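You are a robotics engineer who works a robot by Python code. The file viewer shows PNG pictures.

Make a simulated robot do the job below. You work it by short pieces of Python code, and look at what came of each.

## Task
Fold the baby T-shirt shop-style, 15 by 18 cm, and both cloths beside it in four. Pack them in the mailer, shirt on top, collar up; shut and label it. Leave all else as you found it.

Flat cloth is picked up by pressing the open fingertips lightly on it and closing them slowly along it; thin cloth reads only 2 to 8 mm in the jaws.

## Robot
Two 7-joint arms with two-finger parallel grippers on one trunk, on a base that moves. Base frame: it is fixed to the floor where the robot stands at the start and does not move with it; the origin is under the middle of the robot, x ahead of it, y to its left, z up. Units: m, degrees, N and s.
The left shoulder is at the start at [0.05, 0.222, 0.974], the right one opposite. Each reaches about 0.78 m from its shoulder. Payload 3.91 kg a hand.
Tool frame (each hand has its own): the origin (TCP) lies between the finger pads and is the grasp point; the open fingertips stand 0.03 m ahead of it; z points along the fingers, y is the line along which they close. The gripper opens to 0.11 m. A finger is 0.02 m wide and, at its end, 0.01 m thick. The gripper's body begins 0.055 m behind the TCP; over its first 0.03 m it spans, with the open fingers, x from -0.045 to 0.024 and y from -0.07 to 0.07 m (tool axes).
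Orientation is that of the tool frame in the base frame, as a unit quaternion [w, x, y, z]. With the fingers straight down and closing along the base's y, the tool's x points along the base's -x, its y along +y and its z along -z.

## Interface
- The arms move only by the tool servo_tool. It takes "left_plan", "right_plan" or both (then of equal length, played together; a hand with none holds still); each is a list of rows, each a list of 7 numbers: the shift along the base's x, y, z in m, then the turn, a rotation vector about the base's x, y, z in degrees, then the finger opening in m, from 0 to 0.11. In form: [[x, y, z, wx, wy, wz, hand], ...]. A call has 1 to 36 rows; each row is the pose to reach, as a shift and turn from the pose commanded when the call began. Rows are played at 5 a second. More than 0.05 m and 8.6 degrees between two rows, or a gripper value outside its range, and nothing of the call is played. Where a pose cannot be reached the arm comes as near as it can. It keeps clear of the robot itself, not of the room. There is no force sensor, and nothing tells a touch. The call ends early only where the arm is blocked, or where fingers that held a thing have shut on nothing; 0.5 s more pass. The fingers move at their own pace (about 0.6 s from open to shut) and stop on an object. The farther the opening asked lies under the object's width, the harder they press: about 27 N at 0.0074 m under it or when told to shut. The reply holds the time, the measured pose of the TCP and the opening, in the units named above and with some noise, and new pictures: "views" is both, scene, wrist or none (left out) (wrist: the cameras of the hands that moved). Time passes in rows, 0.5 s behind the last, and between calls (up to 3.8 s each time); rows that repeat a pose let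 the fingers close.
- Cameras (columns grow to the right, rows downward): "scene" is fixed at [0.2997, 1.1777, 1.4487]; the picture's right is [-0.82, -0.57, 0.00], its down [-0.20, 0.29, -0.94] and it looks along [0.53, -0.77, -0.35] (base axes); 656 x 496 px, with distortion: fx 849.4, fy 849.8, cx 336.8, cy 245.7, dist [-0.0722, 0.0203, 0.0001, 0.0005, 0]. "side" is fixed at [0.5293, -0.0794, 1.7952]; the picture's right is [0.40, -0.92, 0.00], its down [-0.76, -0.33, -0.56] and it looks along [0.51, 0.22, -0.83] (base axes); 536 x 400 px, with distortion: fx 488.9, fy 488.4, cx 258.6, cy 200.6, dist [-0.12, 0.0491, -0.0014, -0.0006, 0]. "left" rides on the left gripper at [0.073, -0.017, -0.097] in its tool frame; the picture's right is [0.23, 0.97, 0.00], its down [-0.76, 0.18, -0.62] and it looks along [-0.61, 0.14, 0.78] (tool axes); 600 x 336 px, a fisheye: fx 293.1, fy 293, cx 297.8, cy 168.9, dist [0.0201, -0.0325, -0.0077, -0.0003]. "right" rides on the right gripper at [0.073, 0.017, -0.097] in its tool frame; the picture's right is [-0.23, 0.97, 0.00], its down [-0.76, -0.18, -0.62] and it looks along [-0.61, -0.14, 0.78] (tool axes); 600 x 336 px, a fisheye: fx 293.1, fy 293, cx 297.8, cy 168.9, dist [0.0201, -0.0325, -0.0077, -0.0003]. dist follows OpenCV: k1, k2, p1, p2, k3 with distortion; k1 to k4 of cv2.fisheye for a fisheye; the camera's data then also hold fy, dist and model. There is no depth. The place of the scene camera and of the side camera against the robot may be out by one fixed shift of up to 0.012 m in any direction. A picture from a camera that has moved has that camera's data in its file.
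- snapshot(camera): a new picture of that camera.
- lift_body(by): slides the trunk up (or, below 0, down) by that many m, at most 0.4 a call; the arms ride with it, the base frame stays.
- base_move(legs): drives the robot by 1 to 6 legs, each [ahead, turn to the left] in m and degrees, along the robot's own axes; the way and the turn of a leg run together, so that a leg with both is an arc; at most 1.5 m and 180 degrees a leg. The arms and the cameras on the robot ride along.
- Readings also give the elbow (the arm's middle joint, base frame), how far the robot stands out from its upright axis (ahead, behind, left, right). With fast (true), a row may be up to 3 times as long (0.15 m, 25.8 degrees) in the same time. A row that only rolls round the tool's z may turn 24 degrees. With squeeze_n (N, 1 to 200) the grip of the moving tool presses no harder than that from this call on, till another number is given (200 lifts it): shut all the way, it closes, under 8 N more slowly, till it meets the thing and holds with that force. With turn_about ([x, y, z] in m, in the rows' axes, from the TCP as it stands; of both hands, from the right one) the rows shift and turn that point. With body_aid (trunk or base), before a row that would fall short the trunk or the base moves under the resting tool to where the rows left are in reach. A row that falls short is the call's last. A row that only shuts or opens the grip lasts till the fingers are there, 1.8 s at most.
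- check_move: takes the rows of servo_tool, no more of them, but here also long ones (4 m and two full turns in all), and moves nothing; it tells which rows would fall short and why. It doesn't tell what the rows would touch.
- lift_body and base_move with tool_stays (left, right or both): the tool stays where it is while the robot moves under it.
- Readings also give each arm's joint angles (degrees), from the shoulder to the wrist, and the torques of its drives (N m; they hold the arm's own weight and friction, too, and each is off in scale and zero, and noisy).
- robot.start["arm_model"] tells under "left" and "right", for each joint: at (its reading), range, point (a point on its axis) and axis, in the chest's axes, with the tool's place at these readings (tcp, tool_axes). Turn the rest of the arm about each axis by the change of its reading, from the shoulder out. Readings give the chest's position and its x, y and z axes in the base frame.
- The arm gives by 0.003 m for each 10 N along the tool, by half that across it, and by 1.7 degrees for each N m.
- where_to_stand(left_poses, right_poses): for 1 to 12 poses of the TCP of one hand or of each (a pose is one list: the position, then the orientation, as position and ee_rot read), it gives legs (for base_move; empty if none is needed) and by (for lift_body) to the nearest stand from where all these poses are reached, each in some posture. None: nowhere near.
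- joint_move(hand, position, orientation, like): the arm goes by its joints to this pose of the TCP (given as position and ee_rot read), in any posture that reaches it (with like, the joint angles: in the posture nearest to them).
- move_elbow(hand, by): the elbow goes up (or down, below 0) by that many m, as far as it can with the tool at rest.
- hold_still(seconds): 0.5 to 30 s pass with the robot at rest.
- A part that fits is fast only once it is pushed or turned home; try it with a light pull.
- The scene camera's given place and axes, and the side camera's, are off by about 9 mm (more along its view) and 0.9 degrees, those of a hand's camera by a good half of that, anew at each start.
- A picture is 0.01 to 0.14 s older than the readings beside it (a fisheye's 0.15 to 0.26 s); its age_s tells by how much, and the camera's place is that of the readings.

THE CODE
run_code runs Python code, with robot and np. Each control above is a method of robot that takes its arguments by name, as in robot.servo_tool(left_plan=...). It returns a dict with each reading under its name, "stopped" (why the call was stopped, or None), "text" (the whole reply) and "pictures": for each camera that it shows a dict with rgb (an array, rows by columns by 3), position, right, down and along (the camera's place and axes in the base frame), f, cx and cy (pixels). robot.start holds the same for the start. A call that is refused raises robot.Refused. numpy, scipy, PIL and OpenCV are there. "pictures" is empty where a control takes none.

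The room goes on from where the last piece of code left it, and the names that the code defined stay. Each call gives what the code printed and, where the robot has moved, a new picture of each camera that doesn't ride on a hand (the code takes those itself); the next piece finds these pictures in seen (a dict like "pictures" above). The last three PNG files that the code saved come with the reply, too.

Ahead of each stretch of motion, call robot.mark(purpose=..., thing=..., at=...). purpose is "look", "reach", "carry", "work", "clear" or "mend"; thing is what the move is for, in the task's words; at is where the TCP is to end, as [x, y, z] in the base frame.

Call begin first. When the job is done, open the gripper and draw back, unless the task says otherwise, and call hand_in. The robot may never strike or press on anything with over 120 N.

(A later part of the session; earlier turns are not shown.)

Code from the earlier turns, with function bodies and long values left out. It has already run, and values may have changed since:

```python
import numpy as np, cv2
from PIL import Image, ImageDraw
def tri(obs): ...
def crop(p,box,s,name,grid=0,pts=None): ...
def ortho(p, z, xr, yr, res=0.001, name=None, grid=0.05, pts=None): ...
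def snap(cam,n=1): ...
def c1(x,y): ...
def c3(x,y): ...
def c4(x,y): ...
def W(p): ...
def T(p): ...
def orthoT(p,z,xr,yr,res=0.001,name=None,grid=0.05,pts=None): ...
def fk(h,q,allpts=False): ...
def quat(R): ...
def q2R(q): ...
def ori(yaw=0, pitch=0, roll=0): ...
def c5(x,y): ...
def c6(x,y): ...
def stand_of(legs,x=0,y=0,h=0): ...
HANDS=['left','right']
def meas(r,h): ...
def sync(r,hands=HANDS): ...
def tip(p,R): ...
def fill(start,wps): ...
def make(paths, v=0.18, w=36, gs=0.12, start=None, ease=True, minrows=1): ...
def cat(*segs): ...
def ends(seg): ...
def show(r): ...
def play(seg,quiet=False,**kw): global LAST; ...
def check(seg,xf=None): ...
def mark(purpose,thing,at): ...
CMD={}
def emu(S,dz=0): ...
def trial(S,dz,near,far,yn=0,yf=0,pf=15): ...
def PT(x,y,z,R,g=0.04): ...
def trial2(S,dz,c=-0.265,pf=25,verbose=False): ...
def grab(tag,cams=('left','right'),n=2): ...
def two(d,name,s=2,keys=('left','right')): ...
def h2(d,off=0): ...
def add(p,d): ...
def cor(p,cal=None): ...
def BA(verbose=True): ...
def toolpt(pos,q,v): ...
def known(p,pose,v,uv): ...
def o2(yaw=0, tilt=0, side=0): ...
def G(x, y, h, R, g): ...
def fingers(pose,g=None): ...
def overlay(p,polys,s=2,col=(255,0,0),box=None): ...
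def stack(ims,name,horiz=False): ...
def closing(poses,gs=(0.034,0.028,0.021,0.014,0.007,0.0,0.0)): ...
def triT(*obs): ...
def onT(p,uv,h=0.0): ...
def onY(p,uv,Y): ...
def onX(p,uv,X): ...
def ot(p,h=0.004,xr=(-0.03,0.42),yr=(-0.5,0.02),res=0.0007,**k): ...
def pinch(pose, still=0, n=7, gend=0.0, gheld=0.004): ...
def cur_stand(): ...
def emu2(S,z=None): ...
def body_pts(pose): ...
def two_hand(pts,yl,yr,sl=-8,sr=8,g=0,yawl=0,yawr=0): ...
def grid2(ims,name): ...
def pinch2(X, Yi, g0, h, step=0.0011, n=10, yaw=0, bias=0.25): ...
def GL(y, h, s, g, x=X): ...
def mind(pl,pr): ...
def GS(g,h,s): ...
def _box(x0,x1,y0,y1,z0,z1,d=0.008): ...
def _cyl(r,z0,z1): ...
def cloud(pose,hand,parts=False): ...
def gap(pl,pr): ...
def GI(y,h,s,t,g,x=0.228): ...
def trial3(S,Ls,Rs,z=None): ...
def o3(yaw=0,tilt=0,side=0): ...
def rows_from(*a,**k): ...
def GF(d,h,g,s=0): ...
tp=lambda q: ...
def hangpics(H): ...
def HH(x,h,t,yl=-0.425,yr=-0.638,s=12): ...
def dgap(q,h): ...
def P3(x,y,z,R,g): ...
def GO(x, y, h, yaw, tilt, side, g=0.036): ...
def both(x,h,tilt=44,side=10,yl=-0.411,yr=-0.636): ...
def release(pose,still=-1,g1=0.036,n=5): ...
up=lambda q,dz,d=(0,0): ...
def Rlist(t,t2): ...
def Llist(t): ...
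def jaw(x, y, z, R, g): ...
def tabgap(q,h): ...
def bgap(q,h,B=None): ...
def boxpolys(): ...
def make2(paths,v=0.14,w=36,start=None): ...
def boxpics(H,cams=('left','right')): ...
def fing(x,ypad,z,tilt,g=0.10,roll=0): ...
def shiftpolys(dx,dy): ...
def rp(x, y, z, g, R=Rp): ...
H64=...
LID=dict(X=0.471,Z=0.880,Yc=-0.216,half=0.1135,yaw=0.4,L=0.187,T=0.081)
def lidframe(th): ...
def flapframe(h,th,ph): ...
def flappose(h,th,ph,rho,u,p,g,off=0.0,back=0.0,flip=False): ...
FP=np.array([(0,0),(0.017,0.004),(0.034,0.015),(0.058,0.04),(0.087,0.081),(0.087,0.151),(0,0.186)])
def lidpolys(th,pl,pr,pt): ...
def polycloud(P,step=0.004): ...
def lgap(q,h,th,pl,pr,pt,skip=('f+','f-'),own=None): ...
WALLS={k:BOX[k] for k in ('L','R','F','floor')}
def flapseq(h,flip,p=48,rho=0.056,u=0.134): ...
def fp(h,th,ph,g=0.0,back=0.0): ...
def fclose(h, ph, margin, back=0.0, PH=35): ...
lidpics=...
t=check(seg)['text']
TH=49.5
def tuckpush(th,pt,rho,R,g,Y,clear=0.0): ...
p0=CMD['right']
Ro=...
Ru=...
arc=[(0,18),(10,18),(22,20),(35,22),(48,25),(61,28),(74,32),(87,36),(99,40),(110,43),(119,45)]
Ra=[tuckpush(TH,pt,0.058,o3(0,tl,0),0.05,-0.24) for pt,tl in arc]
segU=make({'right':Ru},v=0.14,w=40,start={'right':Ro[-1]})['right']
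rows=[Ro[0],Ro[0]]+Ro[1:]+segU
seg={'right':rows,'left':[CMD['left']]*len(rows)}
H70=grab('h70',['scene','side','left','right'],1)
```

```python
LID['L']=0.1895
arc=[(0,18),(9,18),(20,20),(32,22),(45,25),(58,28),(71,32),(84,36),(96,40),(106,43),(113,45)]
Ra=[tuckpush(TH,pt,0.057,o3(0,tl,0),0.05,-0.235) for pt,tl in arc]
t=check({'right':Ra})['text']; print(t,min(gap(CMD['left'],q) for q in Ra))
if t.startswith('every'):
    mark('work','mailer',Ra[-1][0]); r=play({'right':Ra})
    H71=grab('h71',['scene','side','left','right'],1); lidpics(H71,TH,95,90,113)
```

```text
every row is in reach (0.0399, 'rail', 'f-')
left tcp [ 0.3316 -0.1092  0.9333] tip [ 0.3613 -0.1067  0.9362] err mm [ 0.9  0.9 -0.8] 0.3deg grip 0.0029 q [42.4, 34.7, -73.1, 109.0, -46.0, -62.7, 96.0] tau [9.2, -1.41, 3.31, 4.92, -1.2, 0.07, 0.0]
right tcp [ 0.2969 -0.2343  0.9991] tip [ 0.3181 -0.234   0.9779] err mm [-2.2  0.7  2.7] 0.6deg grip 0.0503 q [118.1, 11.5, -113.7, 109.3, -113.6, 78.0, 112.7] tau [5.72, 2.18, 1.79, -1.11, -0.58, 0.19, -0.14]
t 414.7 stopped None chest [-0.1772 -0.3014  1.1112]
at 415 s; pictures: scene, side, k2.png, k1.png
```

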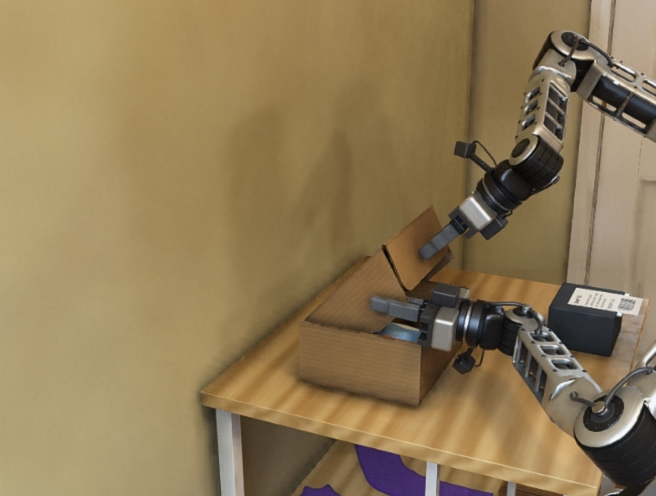

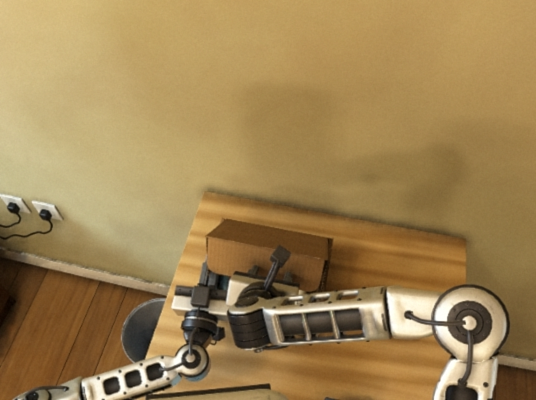

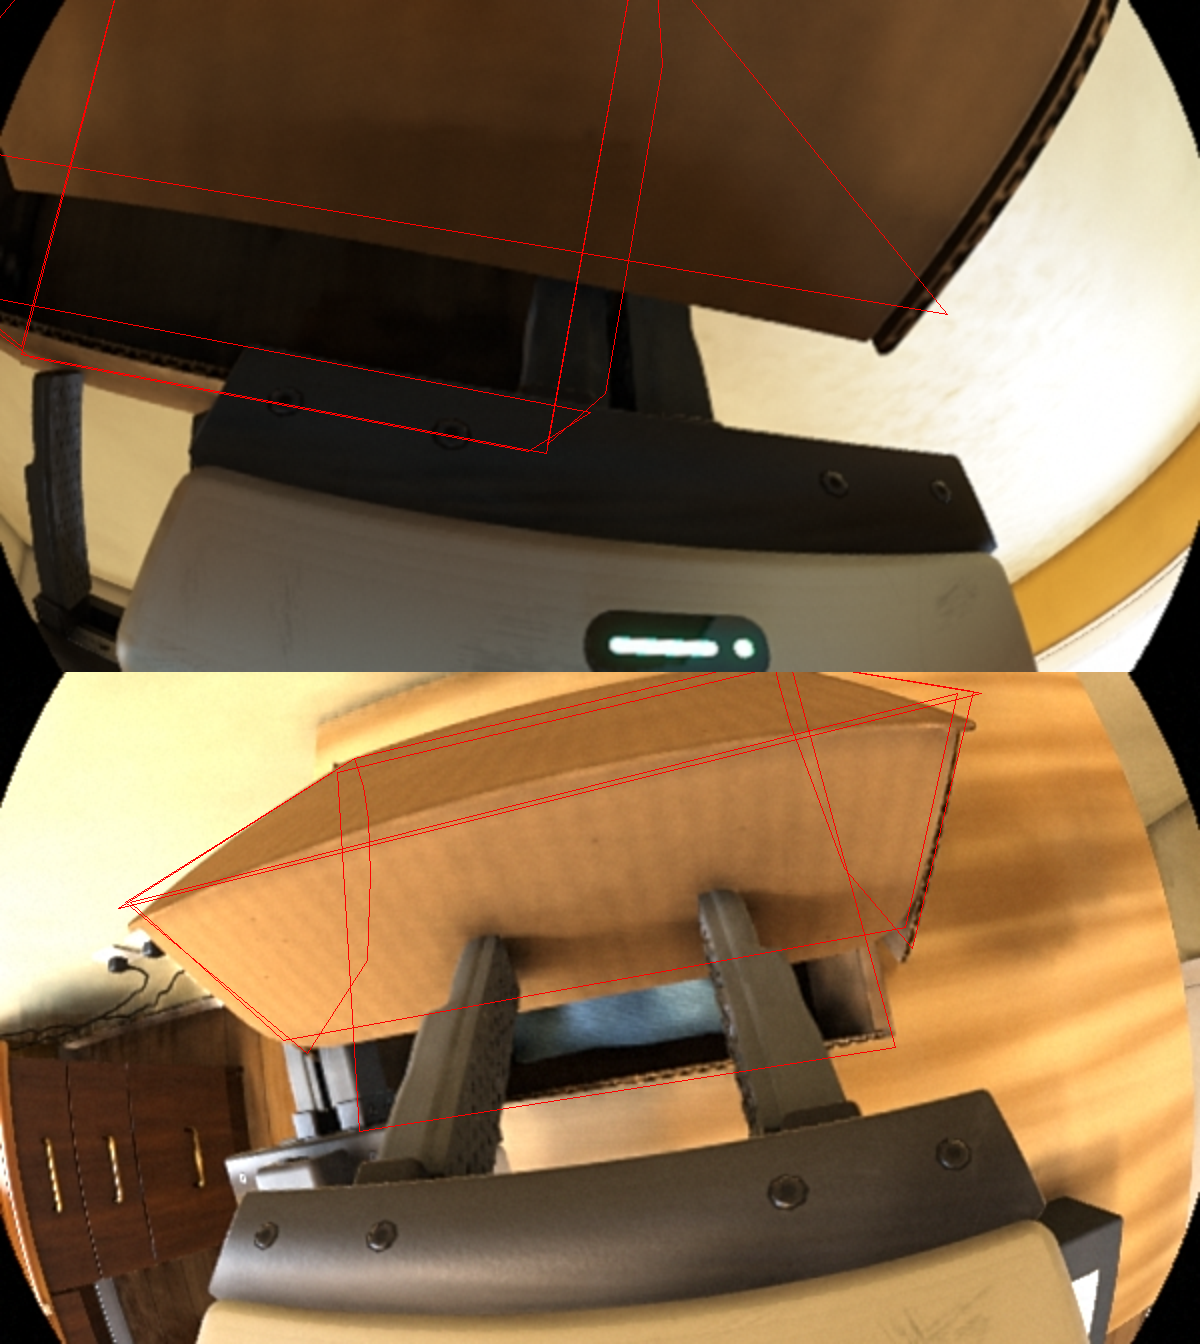

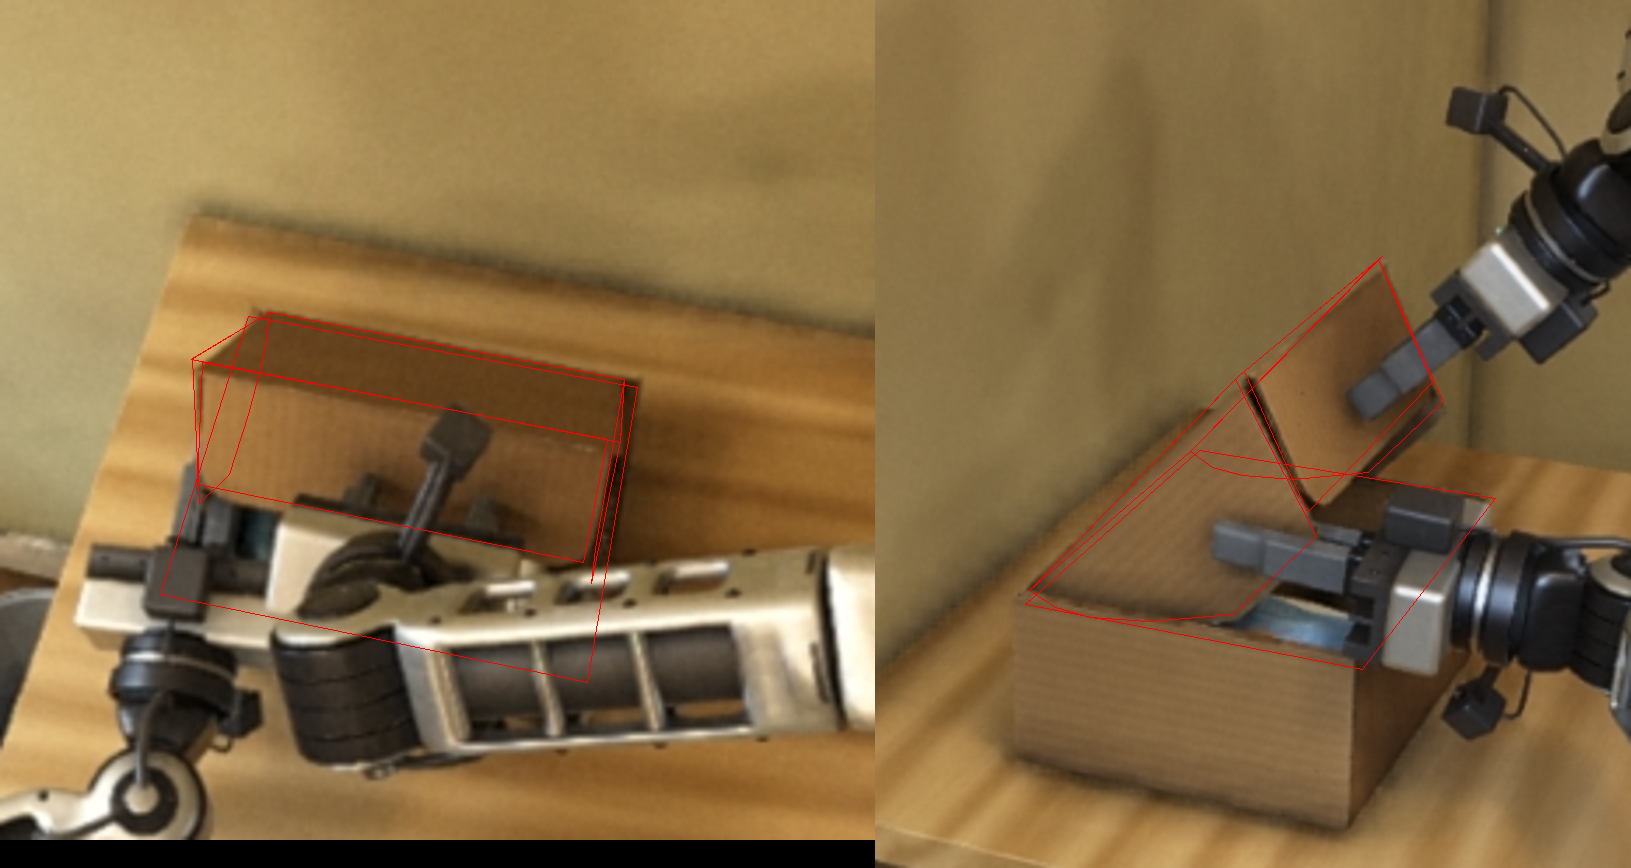

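```python
Rb=[tuckpush(TH,pt,rho,o3(0,tl,0),0.05,-0.235) for pt,rho,tl in [(104,0.057,44),(92,0.056,41),(77,0.054,37),(60,0.05,33),(45,0.045,30)]]
mark('reach','mailer',Rb[-1][0]); r=play({'right':Rb})
H72=grab('h72',['scene','side','left','right'],1); lidpics(H72,TH,95,90,75)
```

```text
left tcp [ 0.3311 -0.1102  0.9343] tip [ 0.3609 -0.1077  0.9373] err mm [ 0.4 -0.   0.2] 0.2deg grip 0.0027 q [42.4, 34.7, -73.1, 109.3, -46.0, -62.6, 95.9] tau [6.79, -0.36, 2.41, 2.89, -0.59, 0.04, 0.08]
right tcp [ 0.2911 -0.2354  1.0615] tip [ 0.306  -0.2353  1.0355] err mm [ 0.5 -0.4  0.7] 0.4deg grip 0.0503 q [121.8, 15.0, -104.3, 99.0, -90.4, 81.1, 93.0] tau [6.8, 1.52, 3.17, -1.1, -0.74, 0.09, -0.01]
t 416.1 stopped None chest [-0.1769 -0.3015  1.1112]
at 416 s; pictures: scene, side, k2.png, k1.png
```

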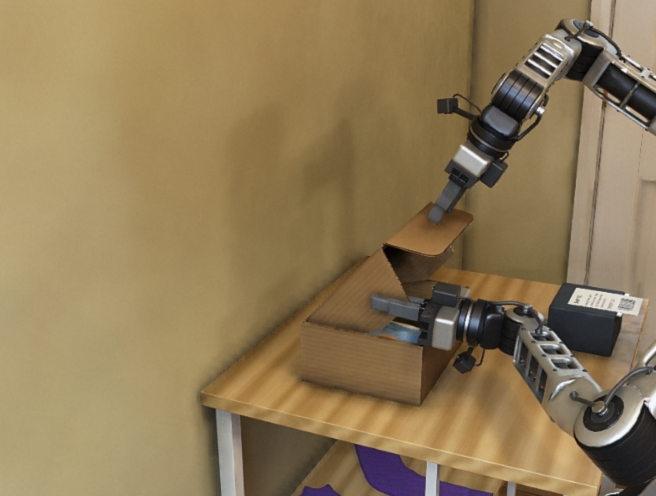

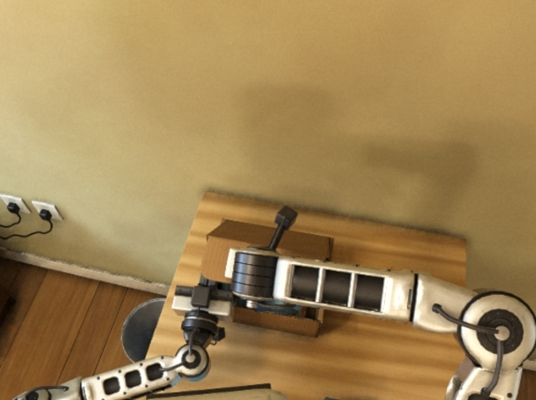

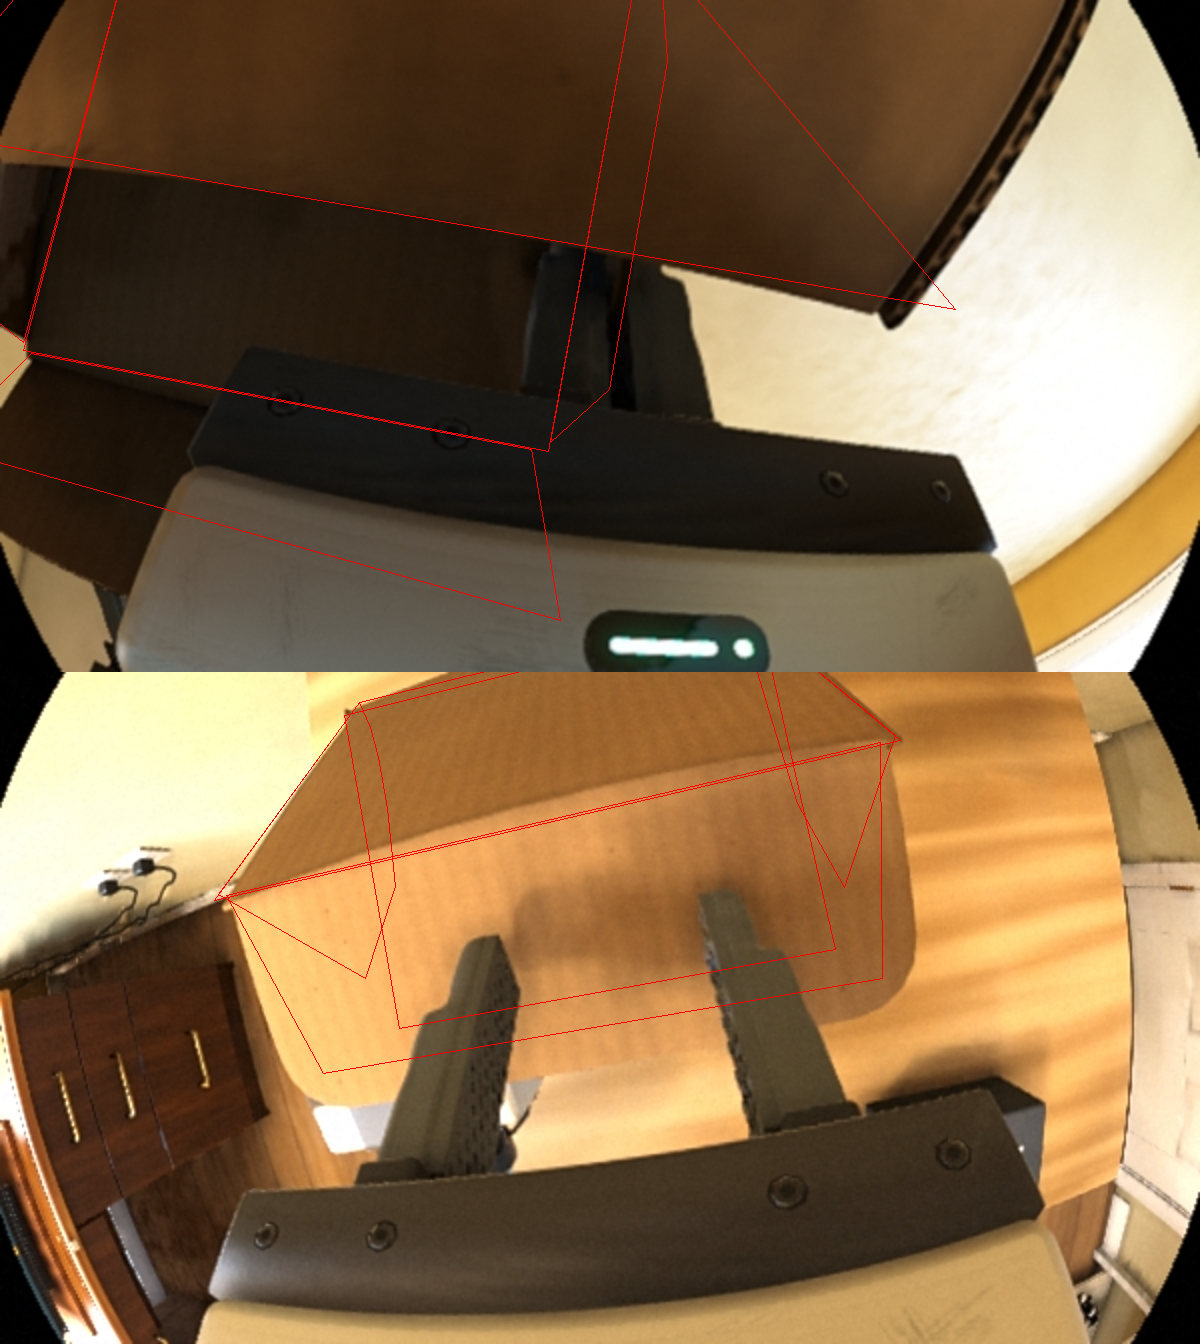

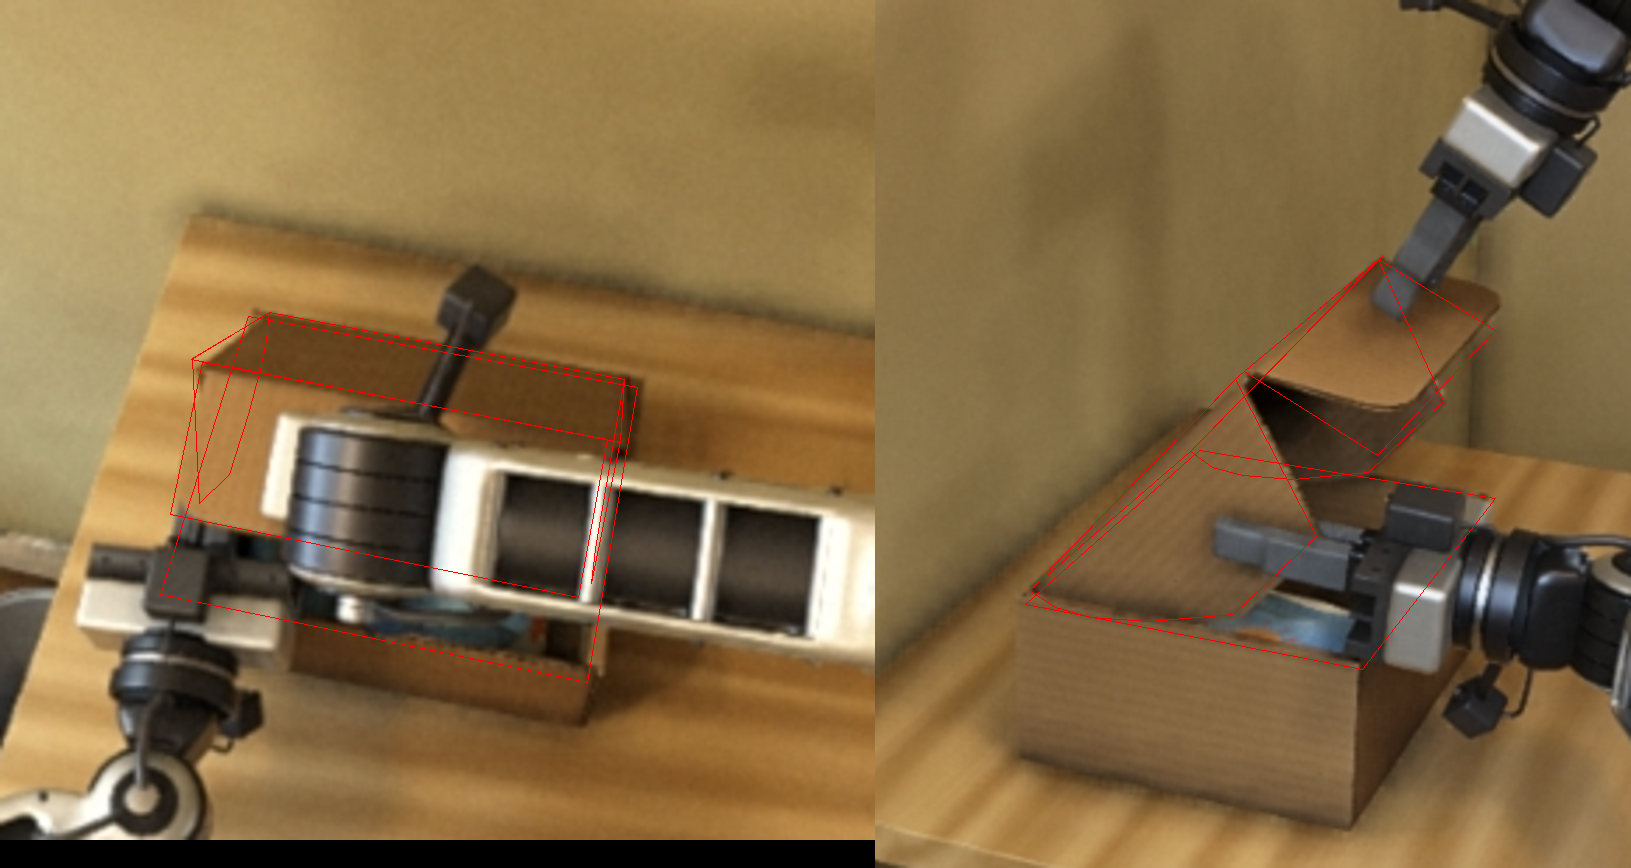

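```python
Hh=grab('h72b',['scene','side'],3)
ims=[]
for H in (H64,Hh):
    crop(H['side'],(190,210,345,350),5,'t.png',grid=10); ims.append(Image.open('t.png').copy())
for H in (H64,Hh):
    crop(H['scene'],(290,275,480,415),4,'t.png',grid=10); ims.append(Image.open('t.png').copy())
grid2(ims,'k1.png')
```

```text
at 416 s; pictures: t.png, k1.png
```

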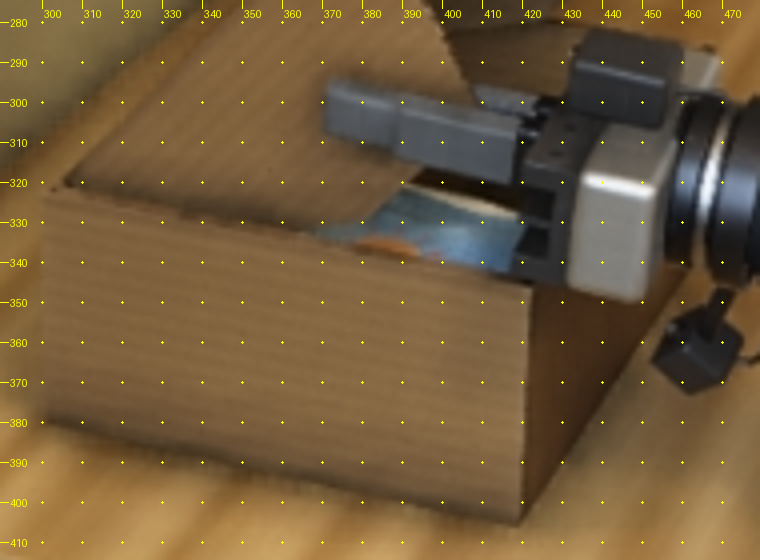

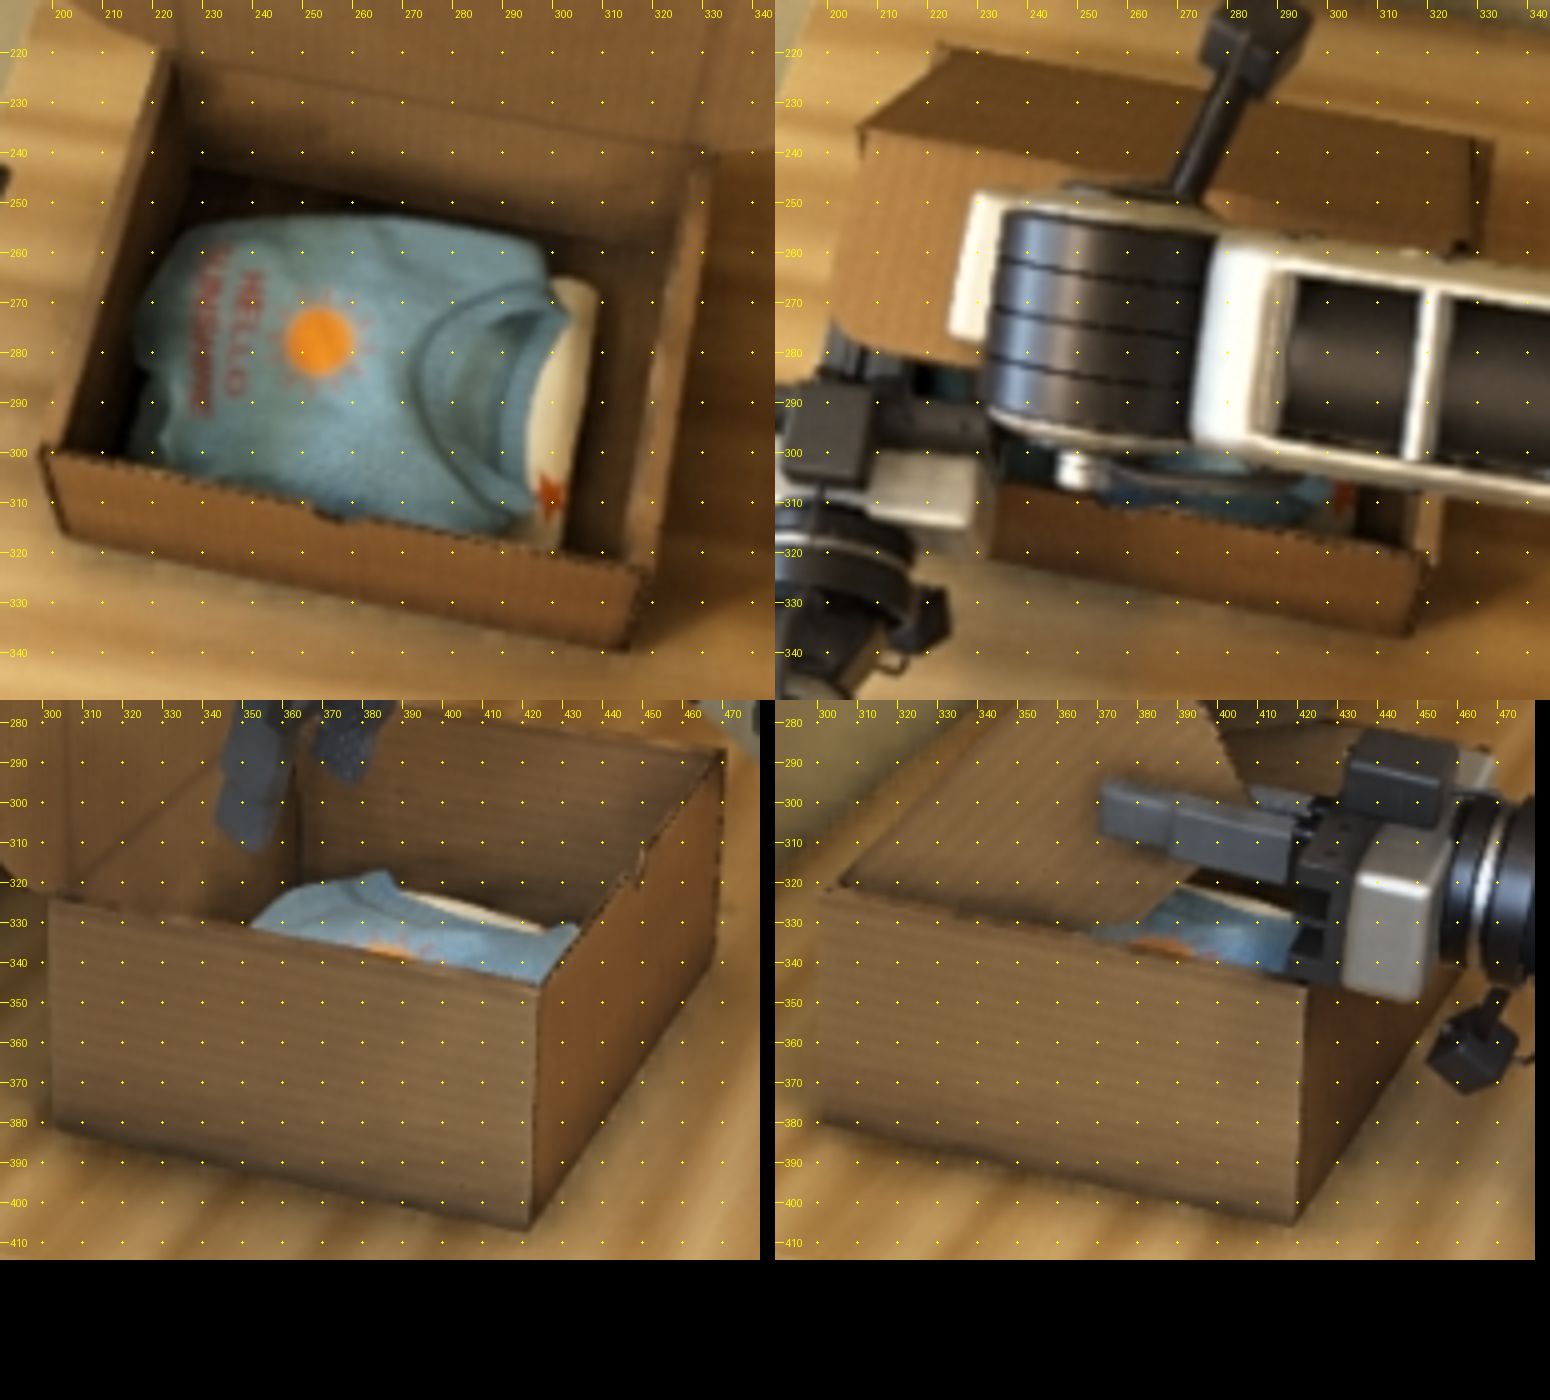

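```python
pa=np.array([onT(H64['scene'],(422.3,407),0.0015),onT(H64['scene'],(302.3,381),0.0015),onT(H64['side'],(315,339.8),0.0015),onT(H64['side'],(331.8,240),0.099)])[:,:2]
pb=np.array([onT(Hh['scene'],(419.7,405.7),0.0015),onT(Hh['scene'],(300.5,379.7),0.0015),onT(Hh['side'],(316.8,337),0.0015),onT(Hh['side'],(333.5,238),0.099)])[:,:2]
print(pa,(pb-pa).round(4))
LID.update(X=0.476,Yc=-0.2165,yaw=1.2)
def boxwalls():
    H,eu,en,ey=lidframe(0); return H,eu,ey
def rimpoly():
    H,eu,ey=boxwalls(); return np.array([H+eu*a+ey*b+[0,0,-0.002] for a,b in [(0.195,0.124),(0.195,-0.124),(0,-0.124),(0,0.124)]])
def lidpics(H,th,pl,pr,pt):
    P=list(lidpolys(th,pl,pr,pt).values())+[rimpoly()]
    D=[np.vstack([np.linspace(p[i],p[(i+1)%len(p)],8)[:-1] for i in range(len(p))]) for p in P]
    stack([overlay(H[h],D,2) for h in HANDS if h in H],'k2.png')
    stack([overlay(H['side'],P,3.5,box=(150,170,400,370)),overlay(H['scene'],P,3.2,box=(270,200,520,420))],'k1.png',True)
lidpics(H72,49,95,88,55)
def lidpress(th,u,R,g,Y,clear=0.0):
    H,eu,en,ey=lidframe(th); n=-en
    sup=0.0015+0.01*abs(n@R[:,0])+(g/2+0.01)*abs(n@R[:,1])+clear
    c=H+eu*u+n*sup+ey*(Y-LID['Yc'])
    return P3(c[0],c[1],c[2],R,g)
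for R,g in [(o3(0,-5,20),0.0),(o3(0,5,25),0.0),(o3(0,10,25),0.0)]:
    Q=[lidpress(49,0.17,R,g,-0.255,0.012),lidpress(49,0.105,R,g,-0.265,0.002),lidpress(33,0.105,R,g,-0.265),lidpress(20,0.105,R,g,-0.265)]
    print(check({'right':Q})['text'][:150],[lgap(q,'right',th,90,90,55,own='lid') for q,th in zip(Q,(49,49,33,20))])
```

```text
[[ 0.2744 -0.0916]
 [ 0.4731 -0.09  ]
 [ 0.278  -0.3418]
 [ 0.4707 -0.3383]] [[ 0.0048 -0.0019]
 [ 0.0045 -0.0026]
 [ 0.0069 -0.0027]
 [ 0.0057 -0.0029]]
every row is in reach [(0.0201, 'f+', 'tuck'), (0.0316, 'block', 'lid'), (0.0437, 'f+', 'right'), (0.0443, 'f+', 'right')]
every row is in reach [(0.0202, 'f+', 'tuck'), (0.014, 'block', 'lid'), (0.0329, 'block', 'lid'), (0.0428, 'f+', 'right')]
every row is in reach [(0.0187, 'f+', 'tuck'), (0.0063, 'block', 'lid'), (0.0261, 'block', 'lid'), (0.0425, 'block', 'lid')]
at 416 s; pictures: scene, side, k2.png, k1.png
```

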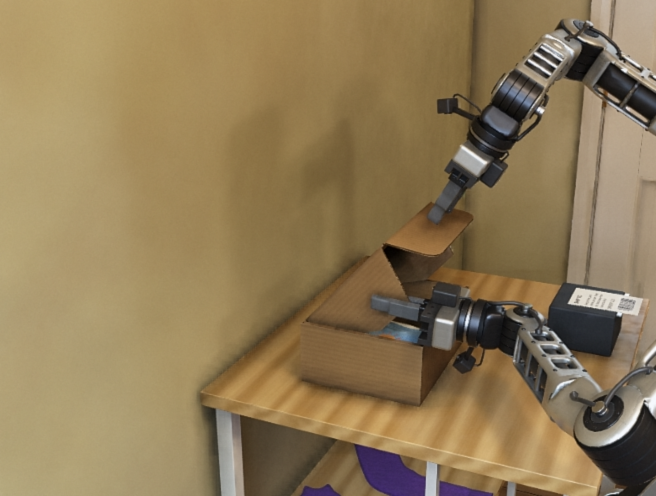

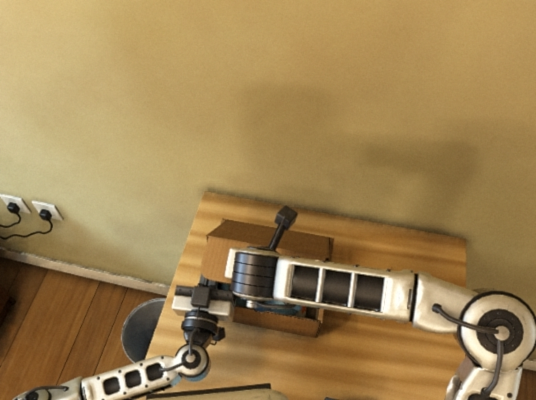

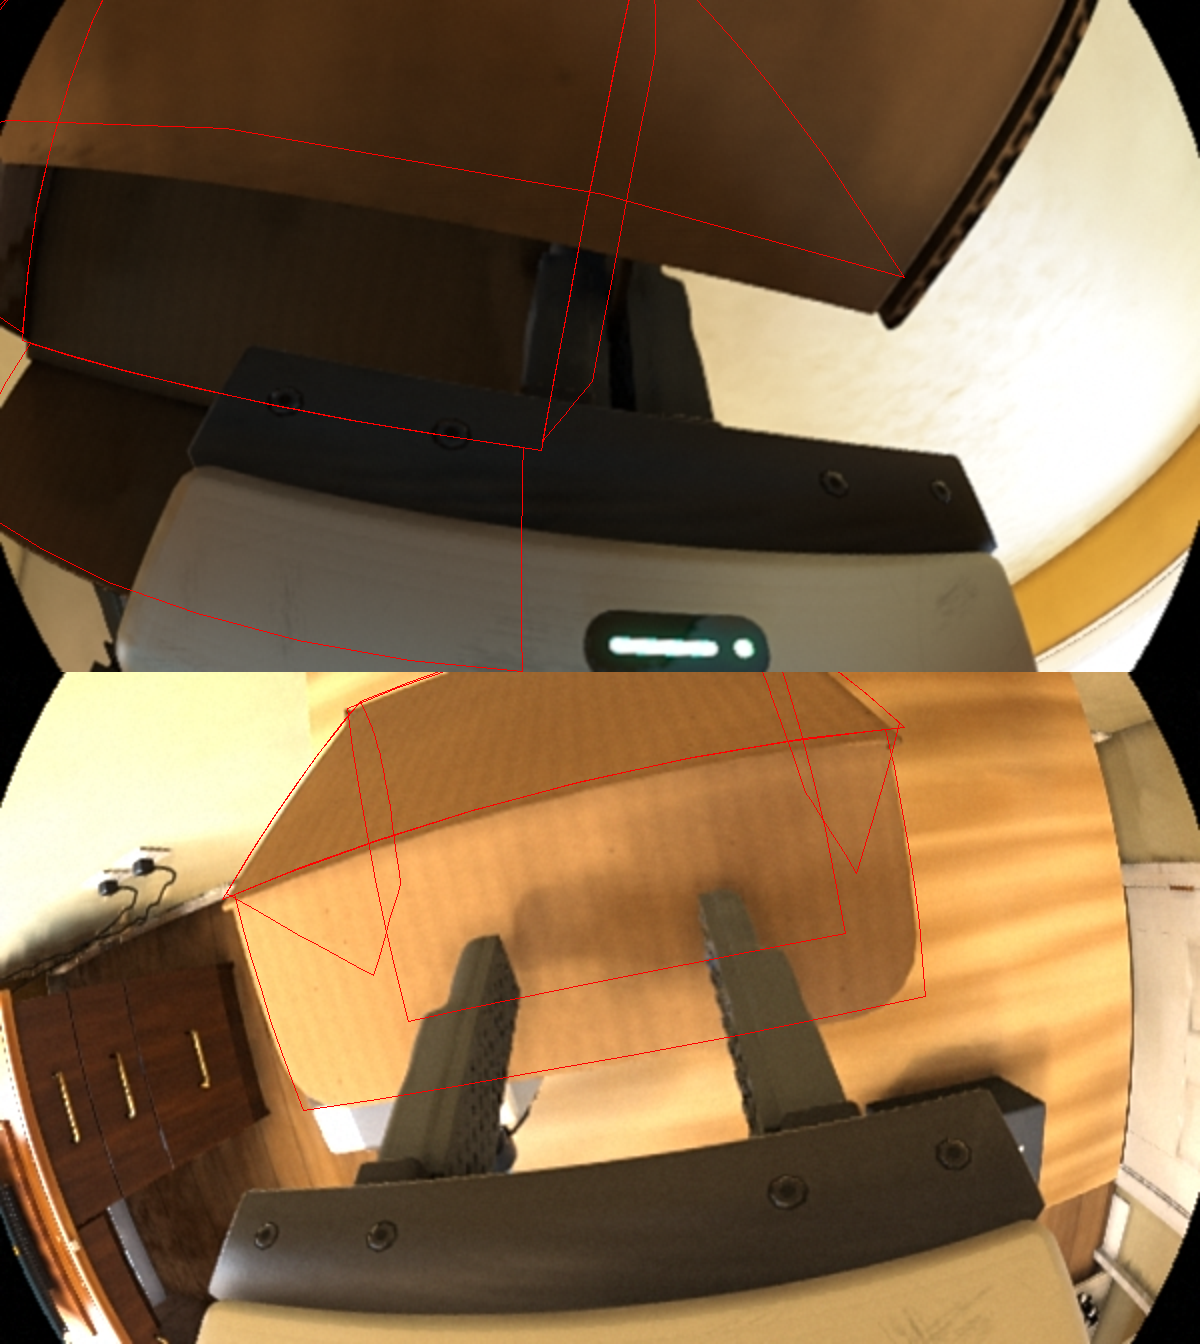

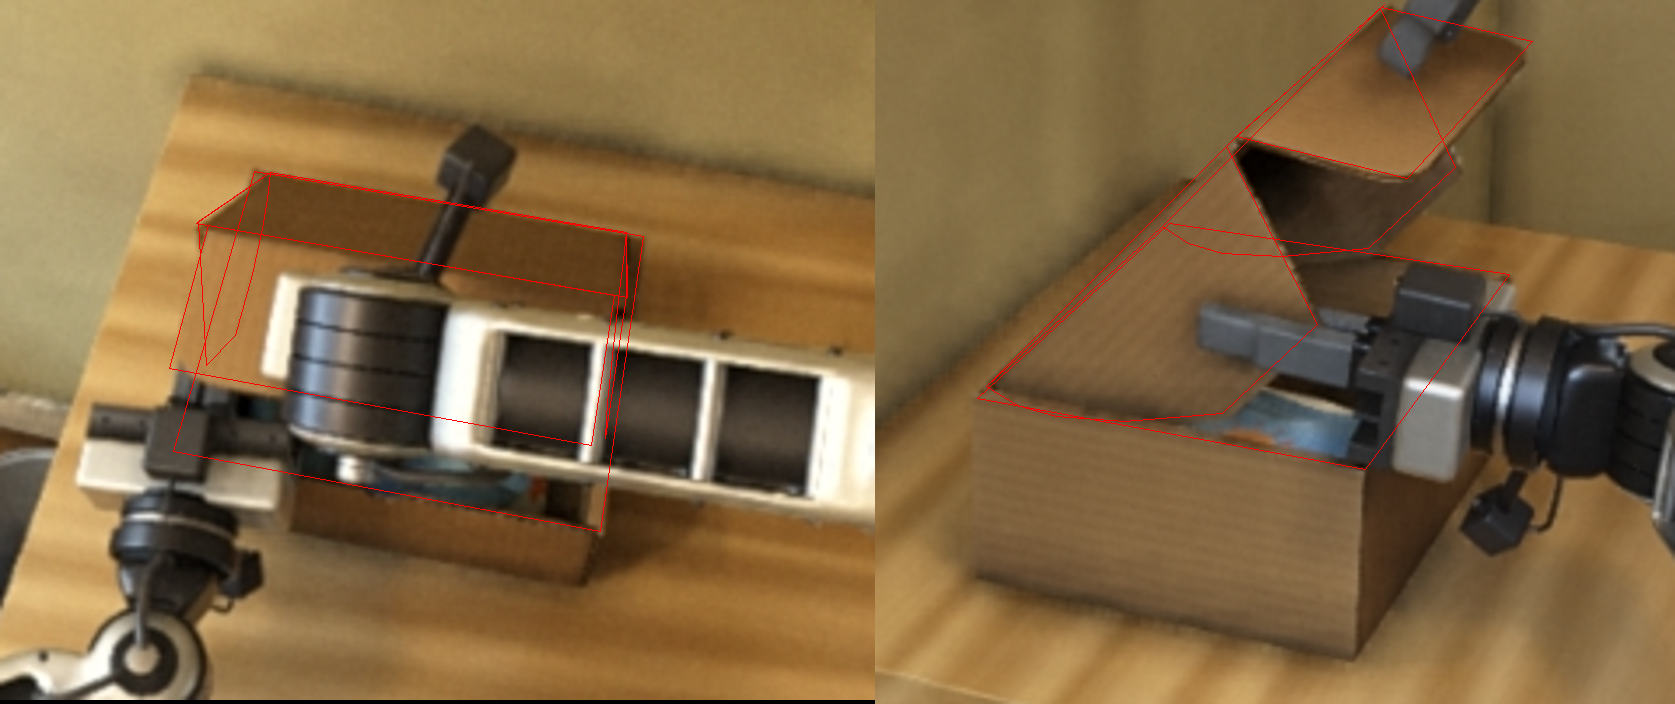

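```python
import inspect
print(LID)
print({h:tp(CMD[h]) for h in CMD})
H73=grab('H73',['scene','side','left','right'],2)
lidpics(H73,49,90,90,55)
```

```text
{'X': 0.476, 'Z': 0.88, 'Yc': -0.2165, 'half': 0.1135, 'yaw': 1.2, 'L': 0.1895, 'T': 0.081}
{'left': array([ 0.3605, -0.1077,  0.9372]), 'right': array([ 0.3056, -0.235 ,  1.0348])}
at 416 s; pictures: k2.png, k1.png
```

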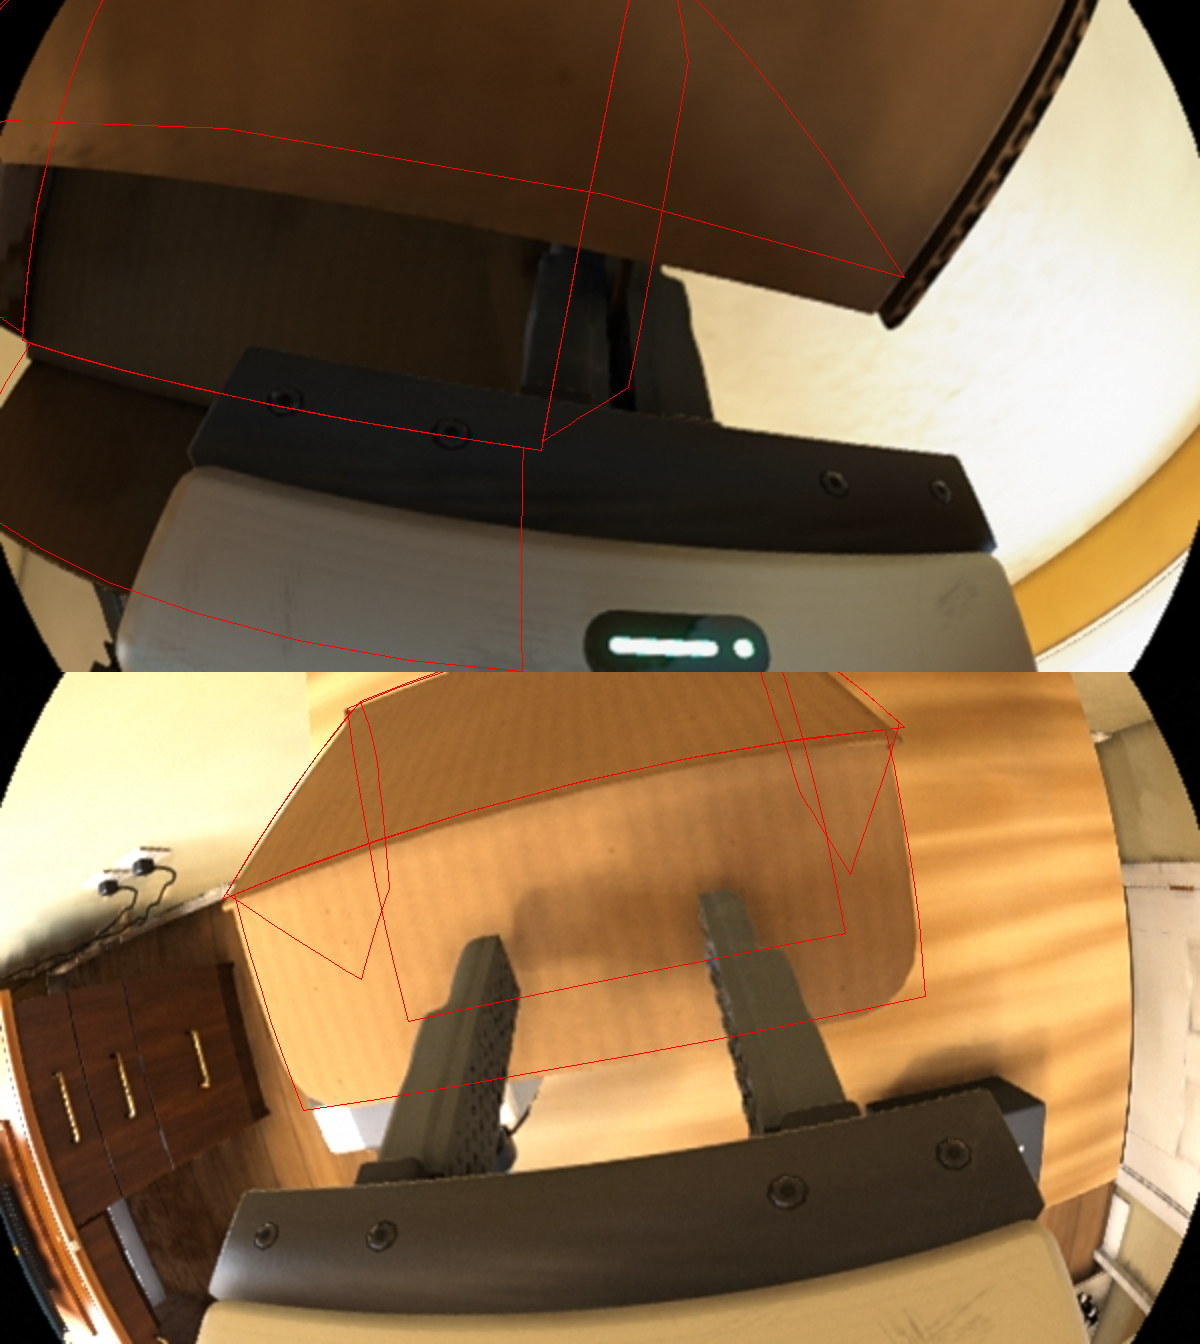

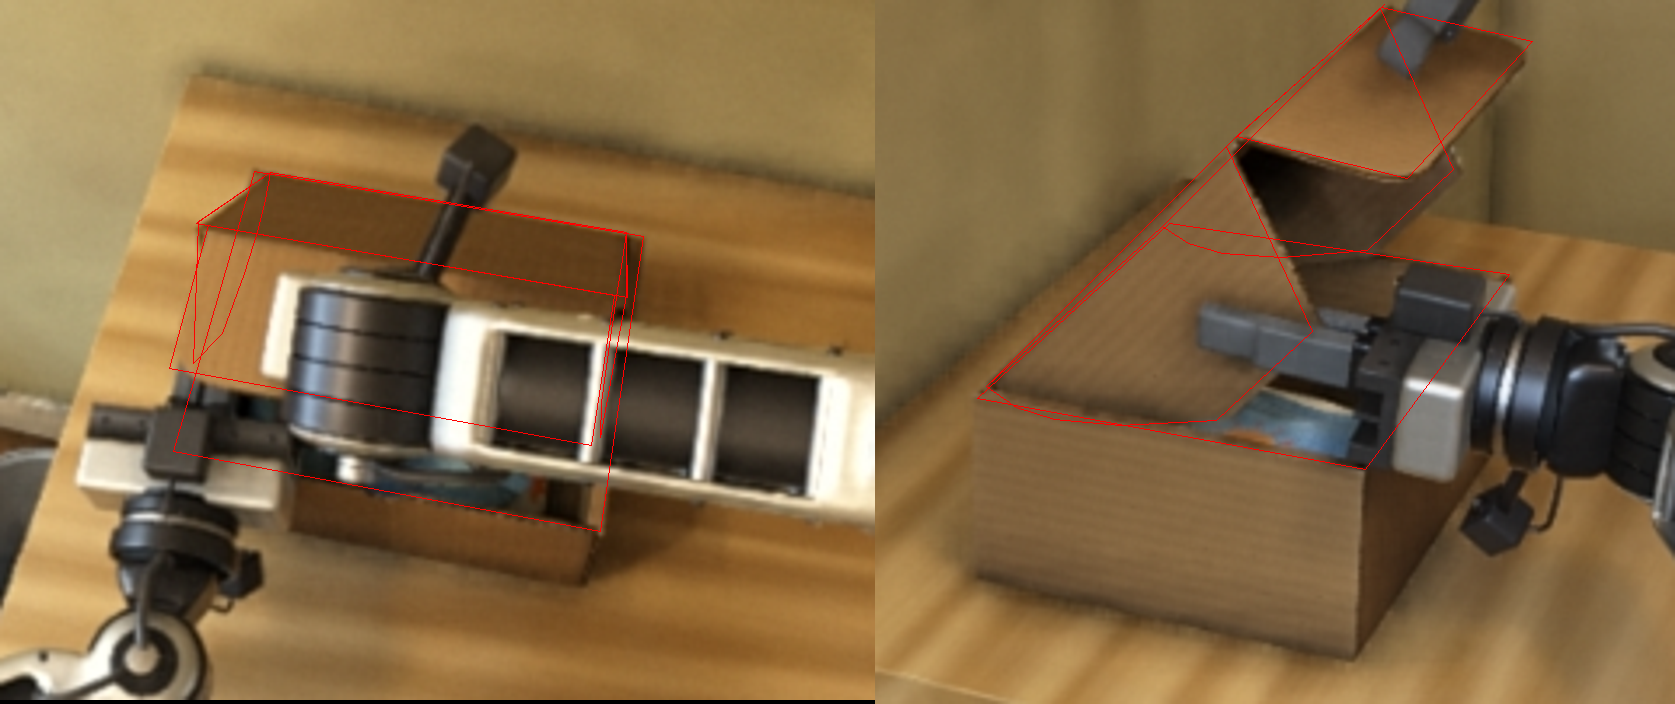

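```python
RH=o3(0,-5,20)
pa=[P3(0.345,-0.245,1.052,o3(0,12,10),0.02),lidpress(49,0.165,RH,0.0,-0.255,0.012),lidpress(49,0.105,RH,0,-0.265,0.002)]
for q in pa: print(np.round(tp(q),4))
seg=make({'right':pa},v=0.12,w=36)
print(check(seg)['text'])
for q in seg['right']:
    print(np.round(tp(q),3),round(q[2],3),gap(CMD['left'],q),lgap(q,'right',49,90,90,55,skip=()))
print(CMD['left'][1].round(3),CMD['left'][2])
print(FP)
print(WALLS)
```

```text
[ 0.345 -0.245  1.052]
[ 0.3858 -0.2569  1.0195]
[ 0.4179 -0.2662  0.9677]
every row is in reach
[ 0.312 -0.236  1.041] 0.045 (0.0921, 'block', 'f-') (0.0175, 'f+', 'tuck')
[ 0.324 -0.239  1.049] 0.036 (0.1078, 'rail', 'f-') (0.0235, 'f+', 'tuck')
[ 0.337 -0.243  1.052] 0.026 (0.1199, 'rail', 'f-') (0.0254, 'f+', 'tuck')
[ 0.35  -0.246  1.051] 0.018 (0.1298, 'rail', 'f-') (0.0241, 'f+', 'tuck')
[ 0.364 -0.251  1.043] 0.011 (0.1357, 'rail', 'f-') (0.015, 'f+', 'tuck')
[ 0.378 -0.255  1.029] 0.004 (0.1403, 'rail', 'f-') (0.0132, 'f+', 'lid')
[ 0.39  -0.258  1.015] 0.0 (0.1451, 'rail', 'f-') (0.0137, 'f+', 'lid')
[ 0.403 -0.262  0.998] 0.0 (0.1468, 'f-', 'f-') (0.012, 'f+', 'lid')
[ 0.413 -0.265  0.978] 0.0 (0.1477, 'f-', 'f-') (0.0073, 'f+', 'lid')
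[ 0.418 -0.266  0.968] 0.0 (0.1487, 'f-', 'f-') (0.0039, 'f+', 'lid')
[[ 0.107 -0.077  0.991]
 [-0.051  0.995  0.083]
 [-0.993 -0.059  0.102]] 0.0
[[0.    0.   ]
 [0.017 0.004]
 [0.034 0.015]
 [0.058 0.04 ]
 [0.087 0.081]
 [0.087 0.151]
 [0.    0.186]]
{'L': (array([ 0.275, -0.099,  0.78 ]), array([ 0.468, -0.09 ,  0.878])), 'R': (array([ 0.275, -0.338,  0.78 ]), array([ 0.468, -0.329,  0.878])), 'F': (array([ 0.274, -0.338,  0.78 ]), array([ 0.279, -0.09 ,  0.878])), 'floor': (array([ 0.275, -0.34 ,  0.78 ]), array([ 0.468, -0.092,  0.784]))}
at 416 s; pictures: scene, side
```

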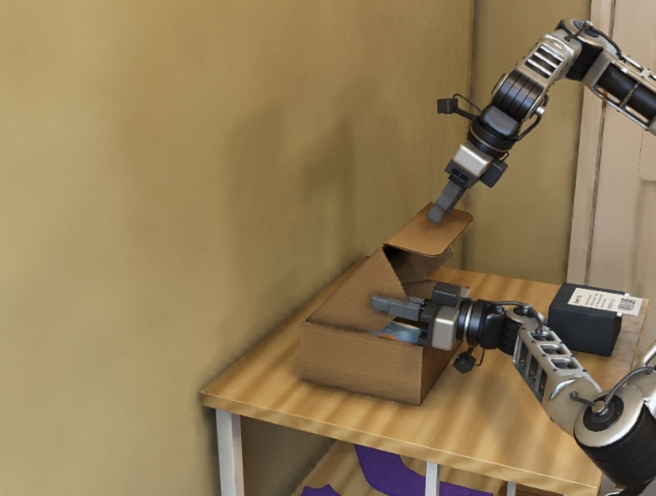

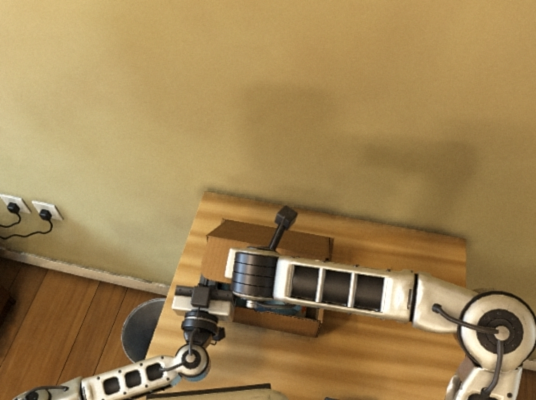

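```python
mark('reach','mailer lid',tp(pa[-1]))
r=play(seg,squeeze_n=200)
H74=grab('H74',['scene','side','left','right'],2)
lidpics(H74,49,90,90,55)
```

```text
left tcp [ 0.331  -0.1101  0.9337] tip [ 0.3608 -0.1076  0.9366] err mm [ 0.3  0.1 -0.4] 0.3deg grip 0.0027 q [42.4, 34.7, -73.1, 109.3, -46.0, -62.6, 95.9] tau [7.22, -0.28, 2.48, 3.11, -0.76, 0.0, 0.08]
right tcp [ 0.4203 -0.2764  0.9957] tip [ 0.4177 -0.2662  0.9676] err mm [-0.1  0.1 -0.1] 0.2deg grip 0.0 q [97.8, 15.5, -93.3, 46.4, -65.4, 84.9, 40.7] tau [9.57, 0.82, 2.29, -0.1, -0.02, -0.13, -0.08]
t 418.5 stopped None chest [-0.1769 -0.3014  1.1112]
at 418 s; pictures: scene, side, k2.png, k1.png
```

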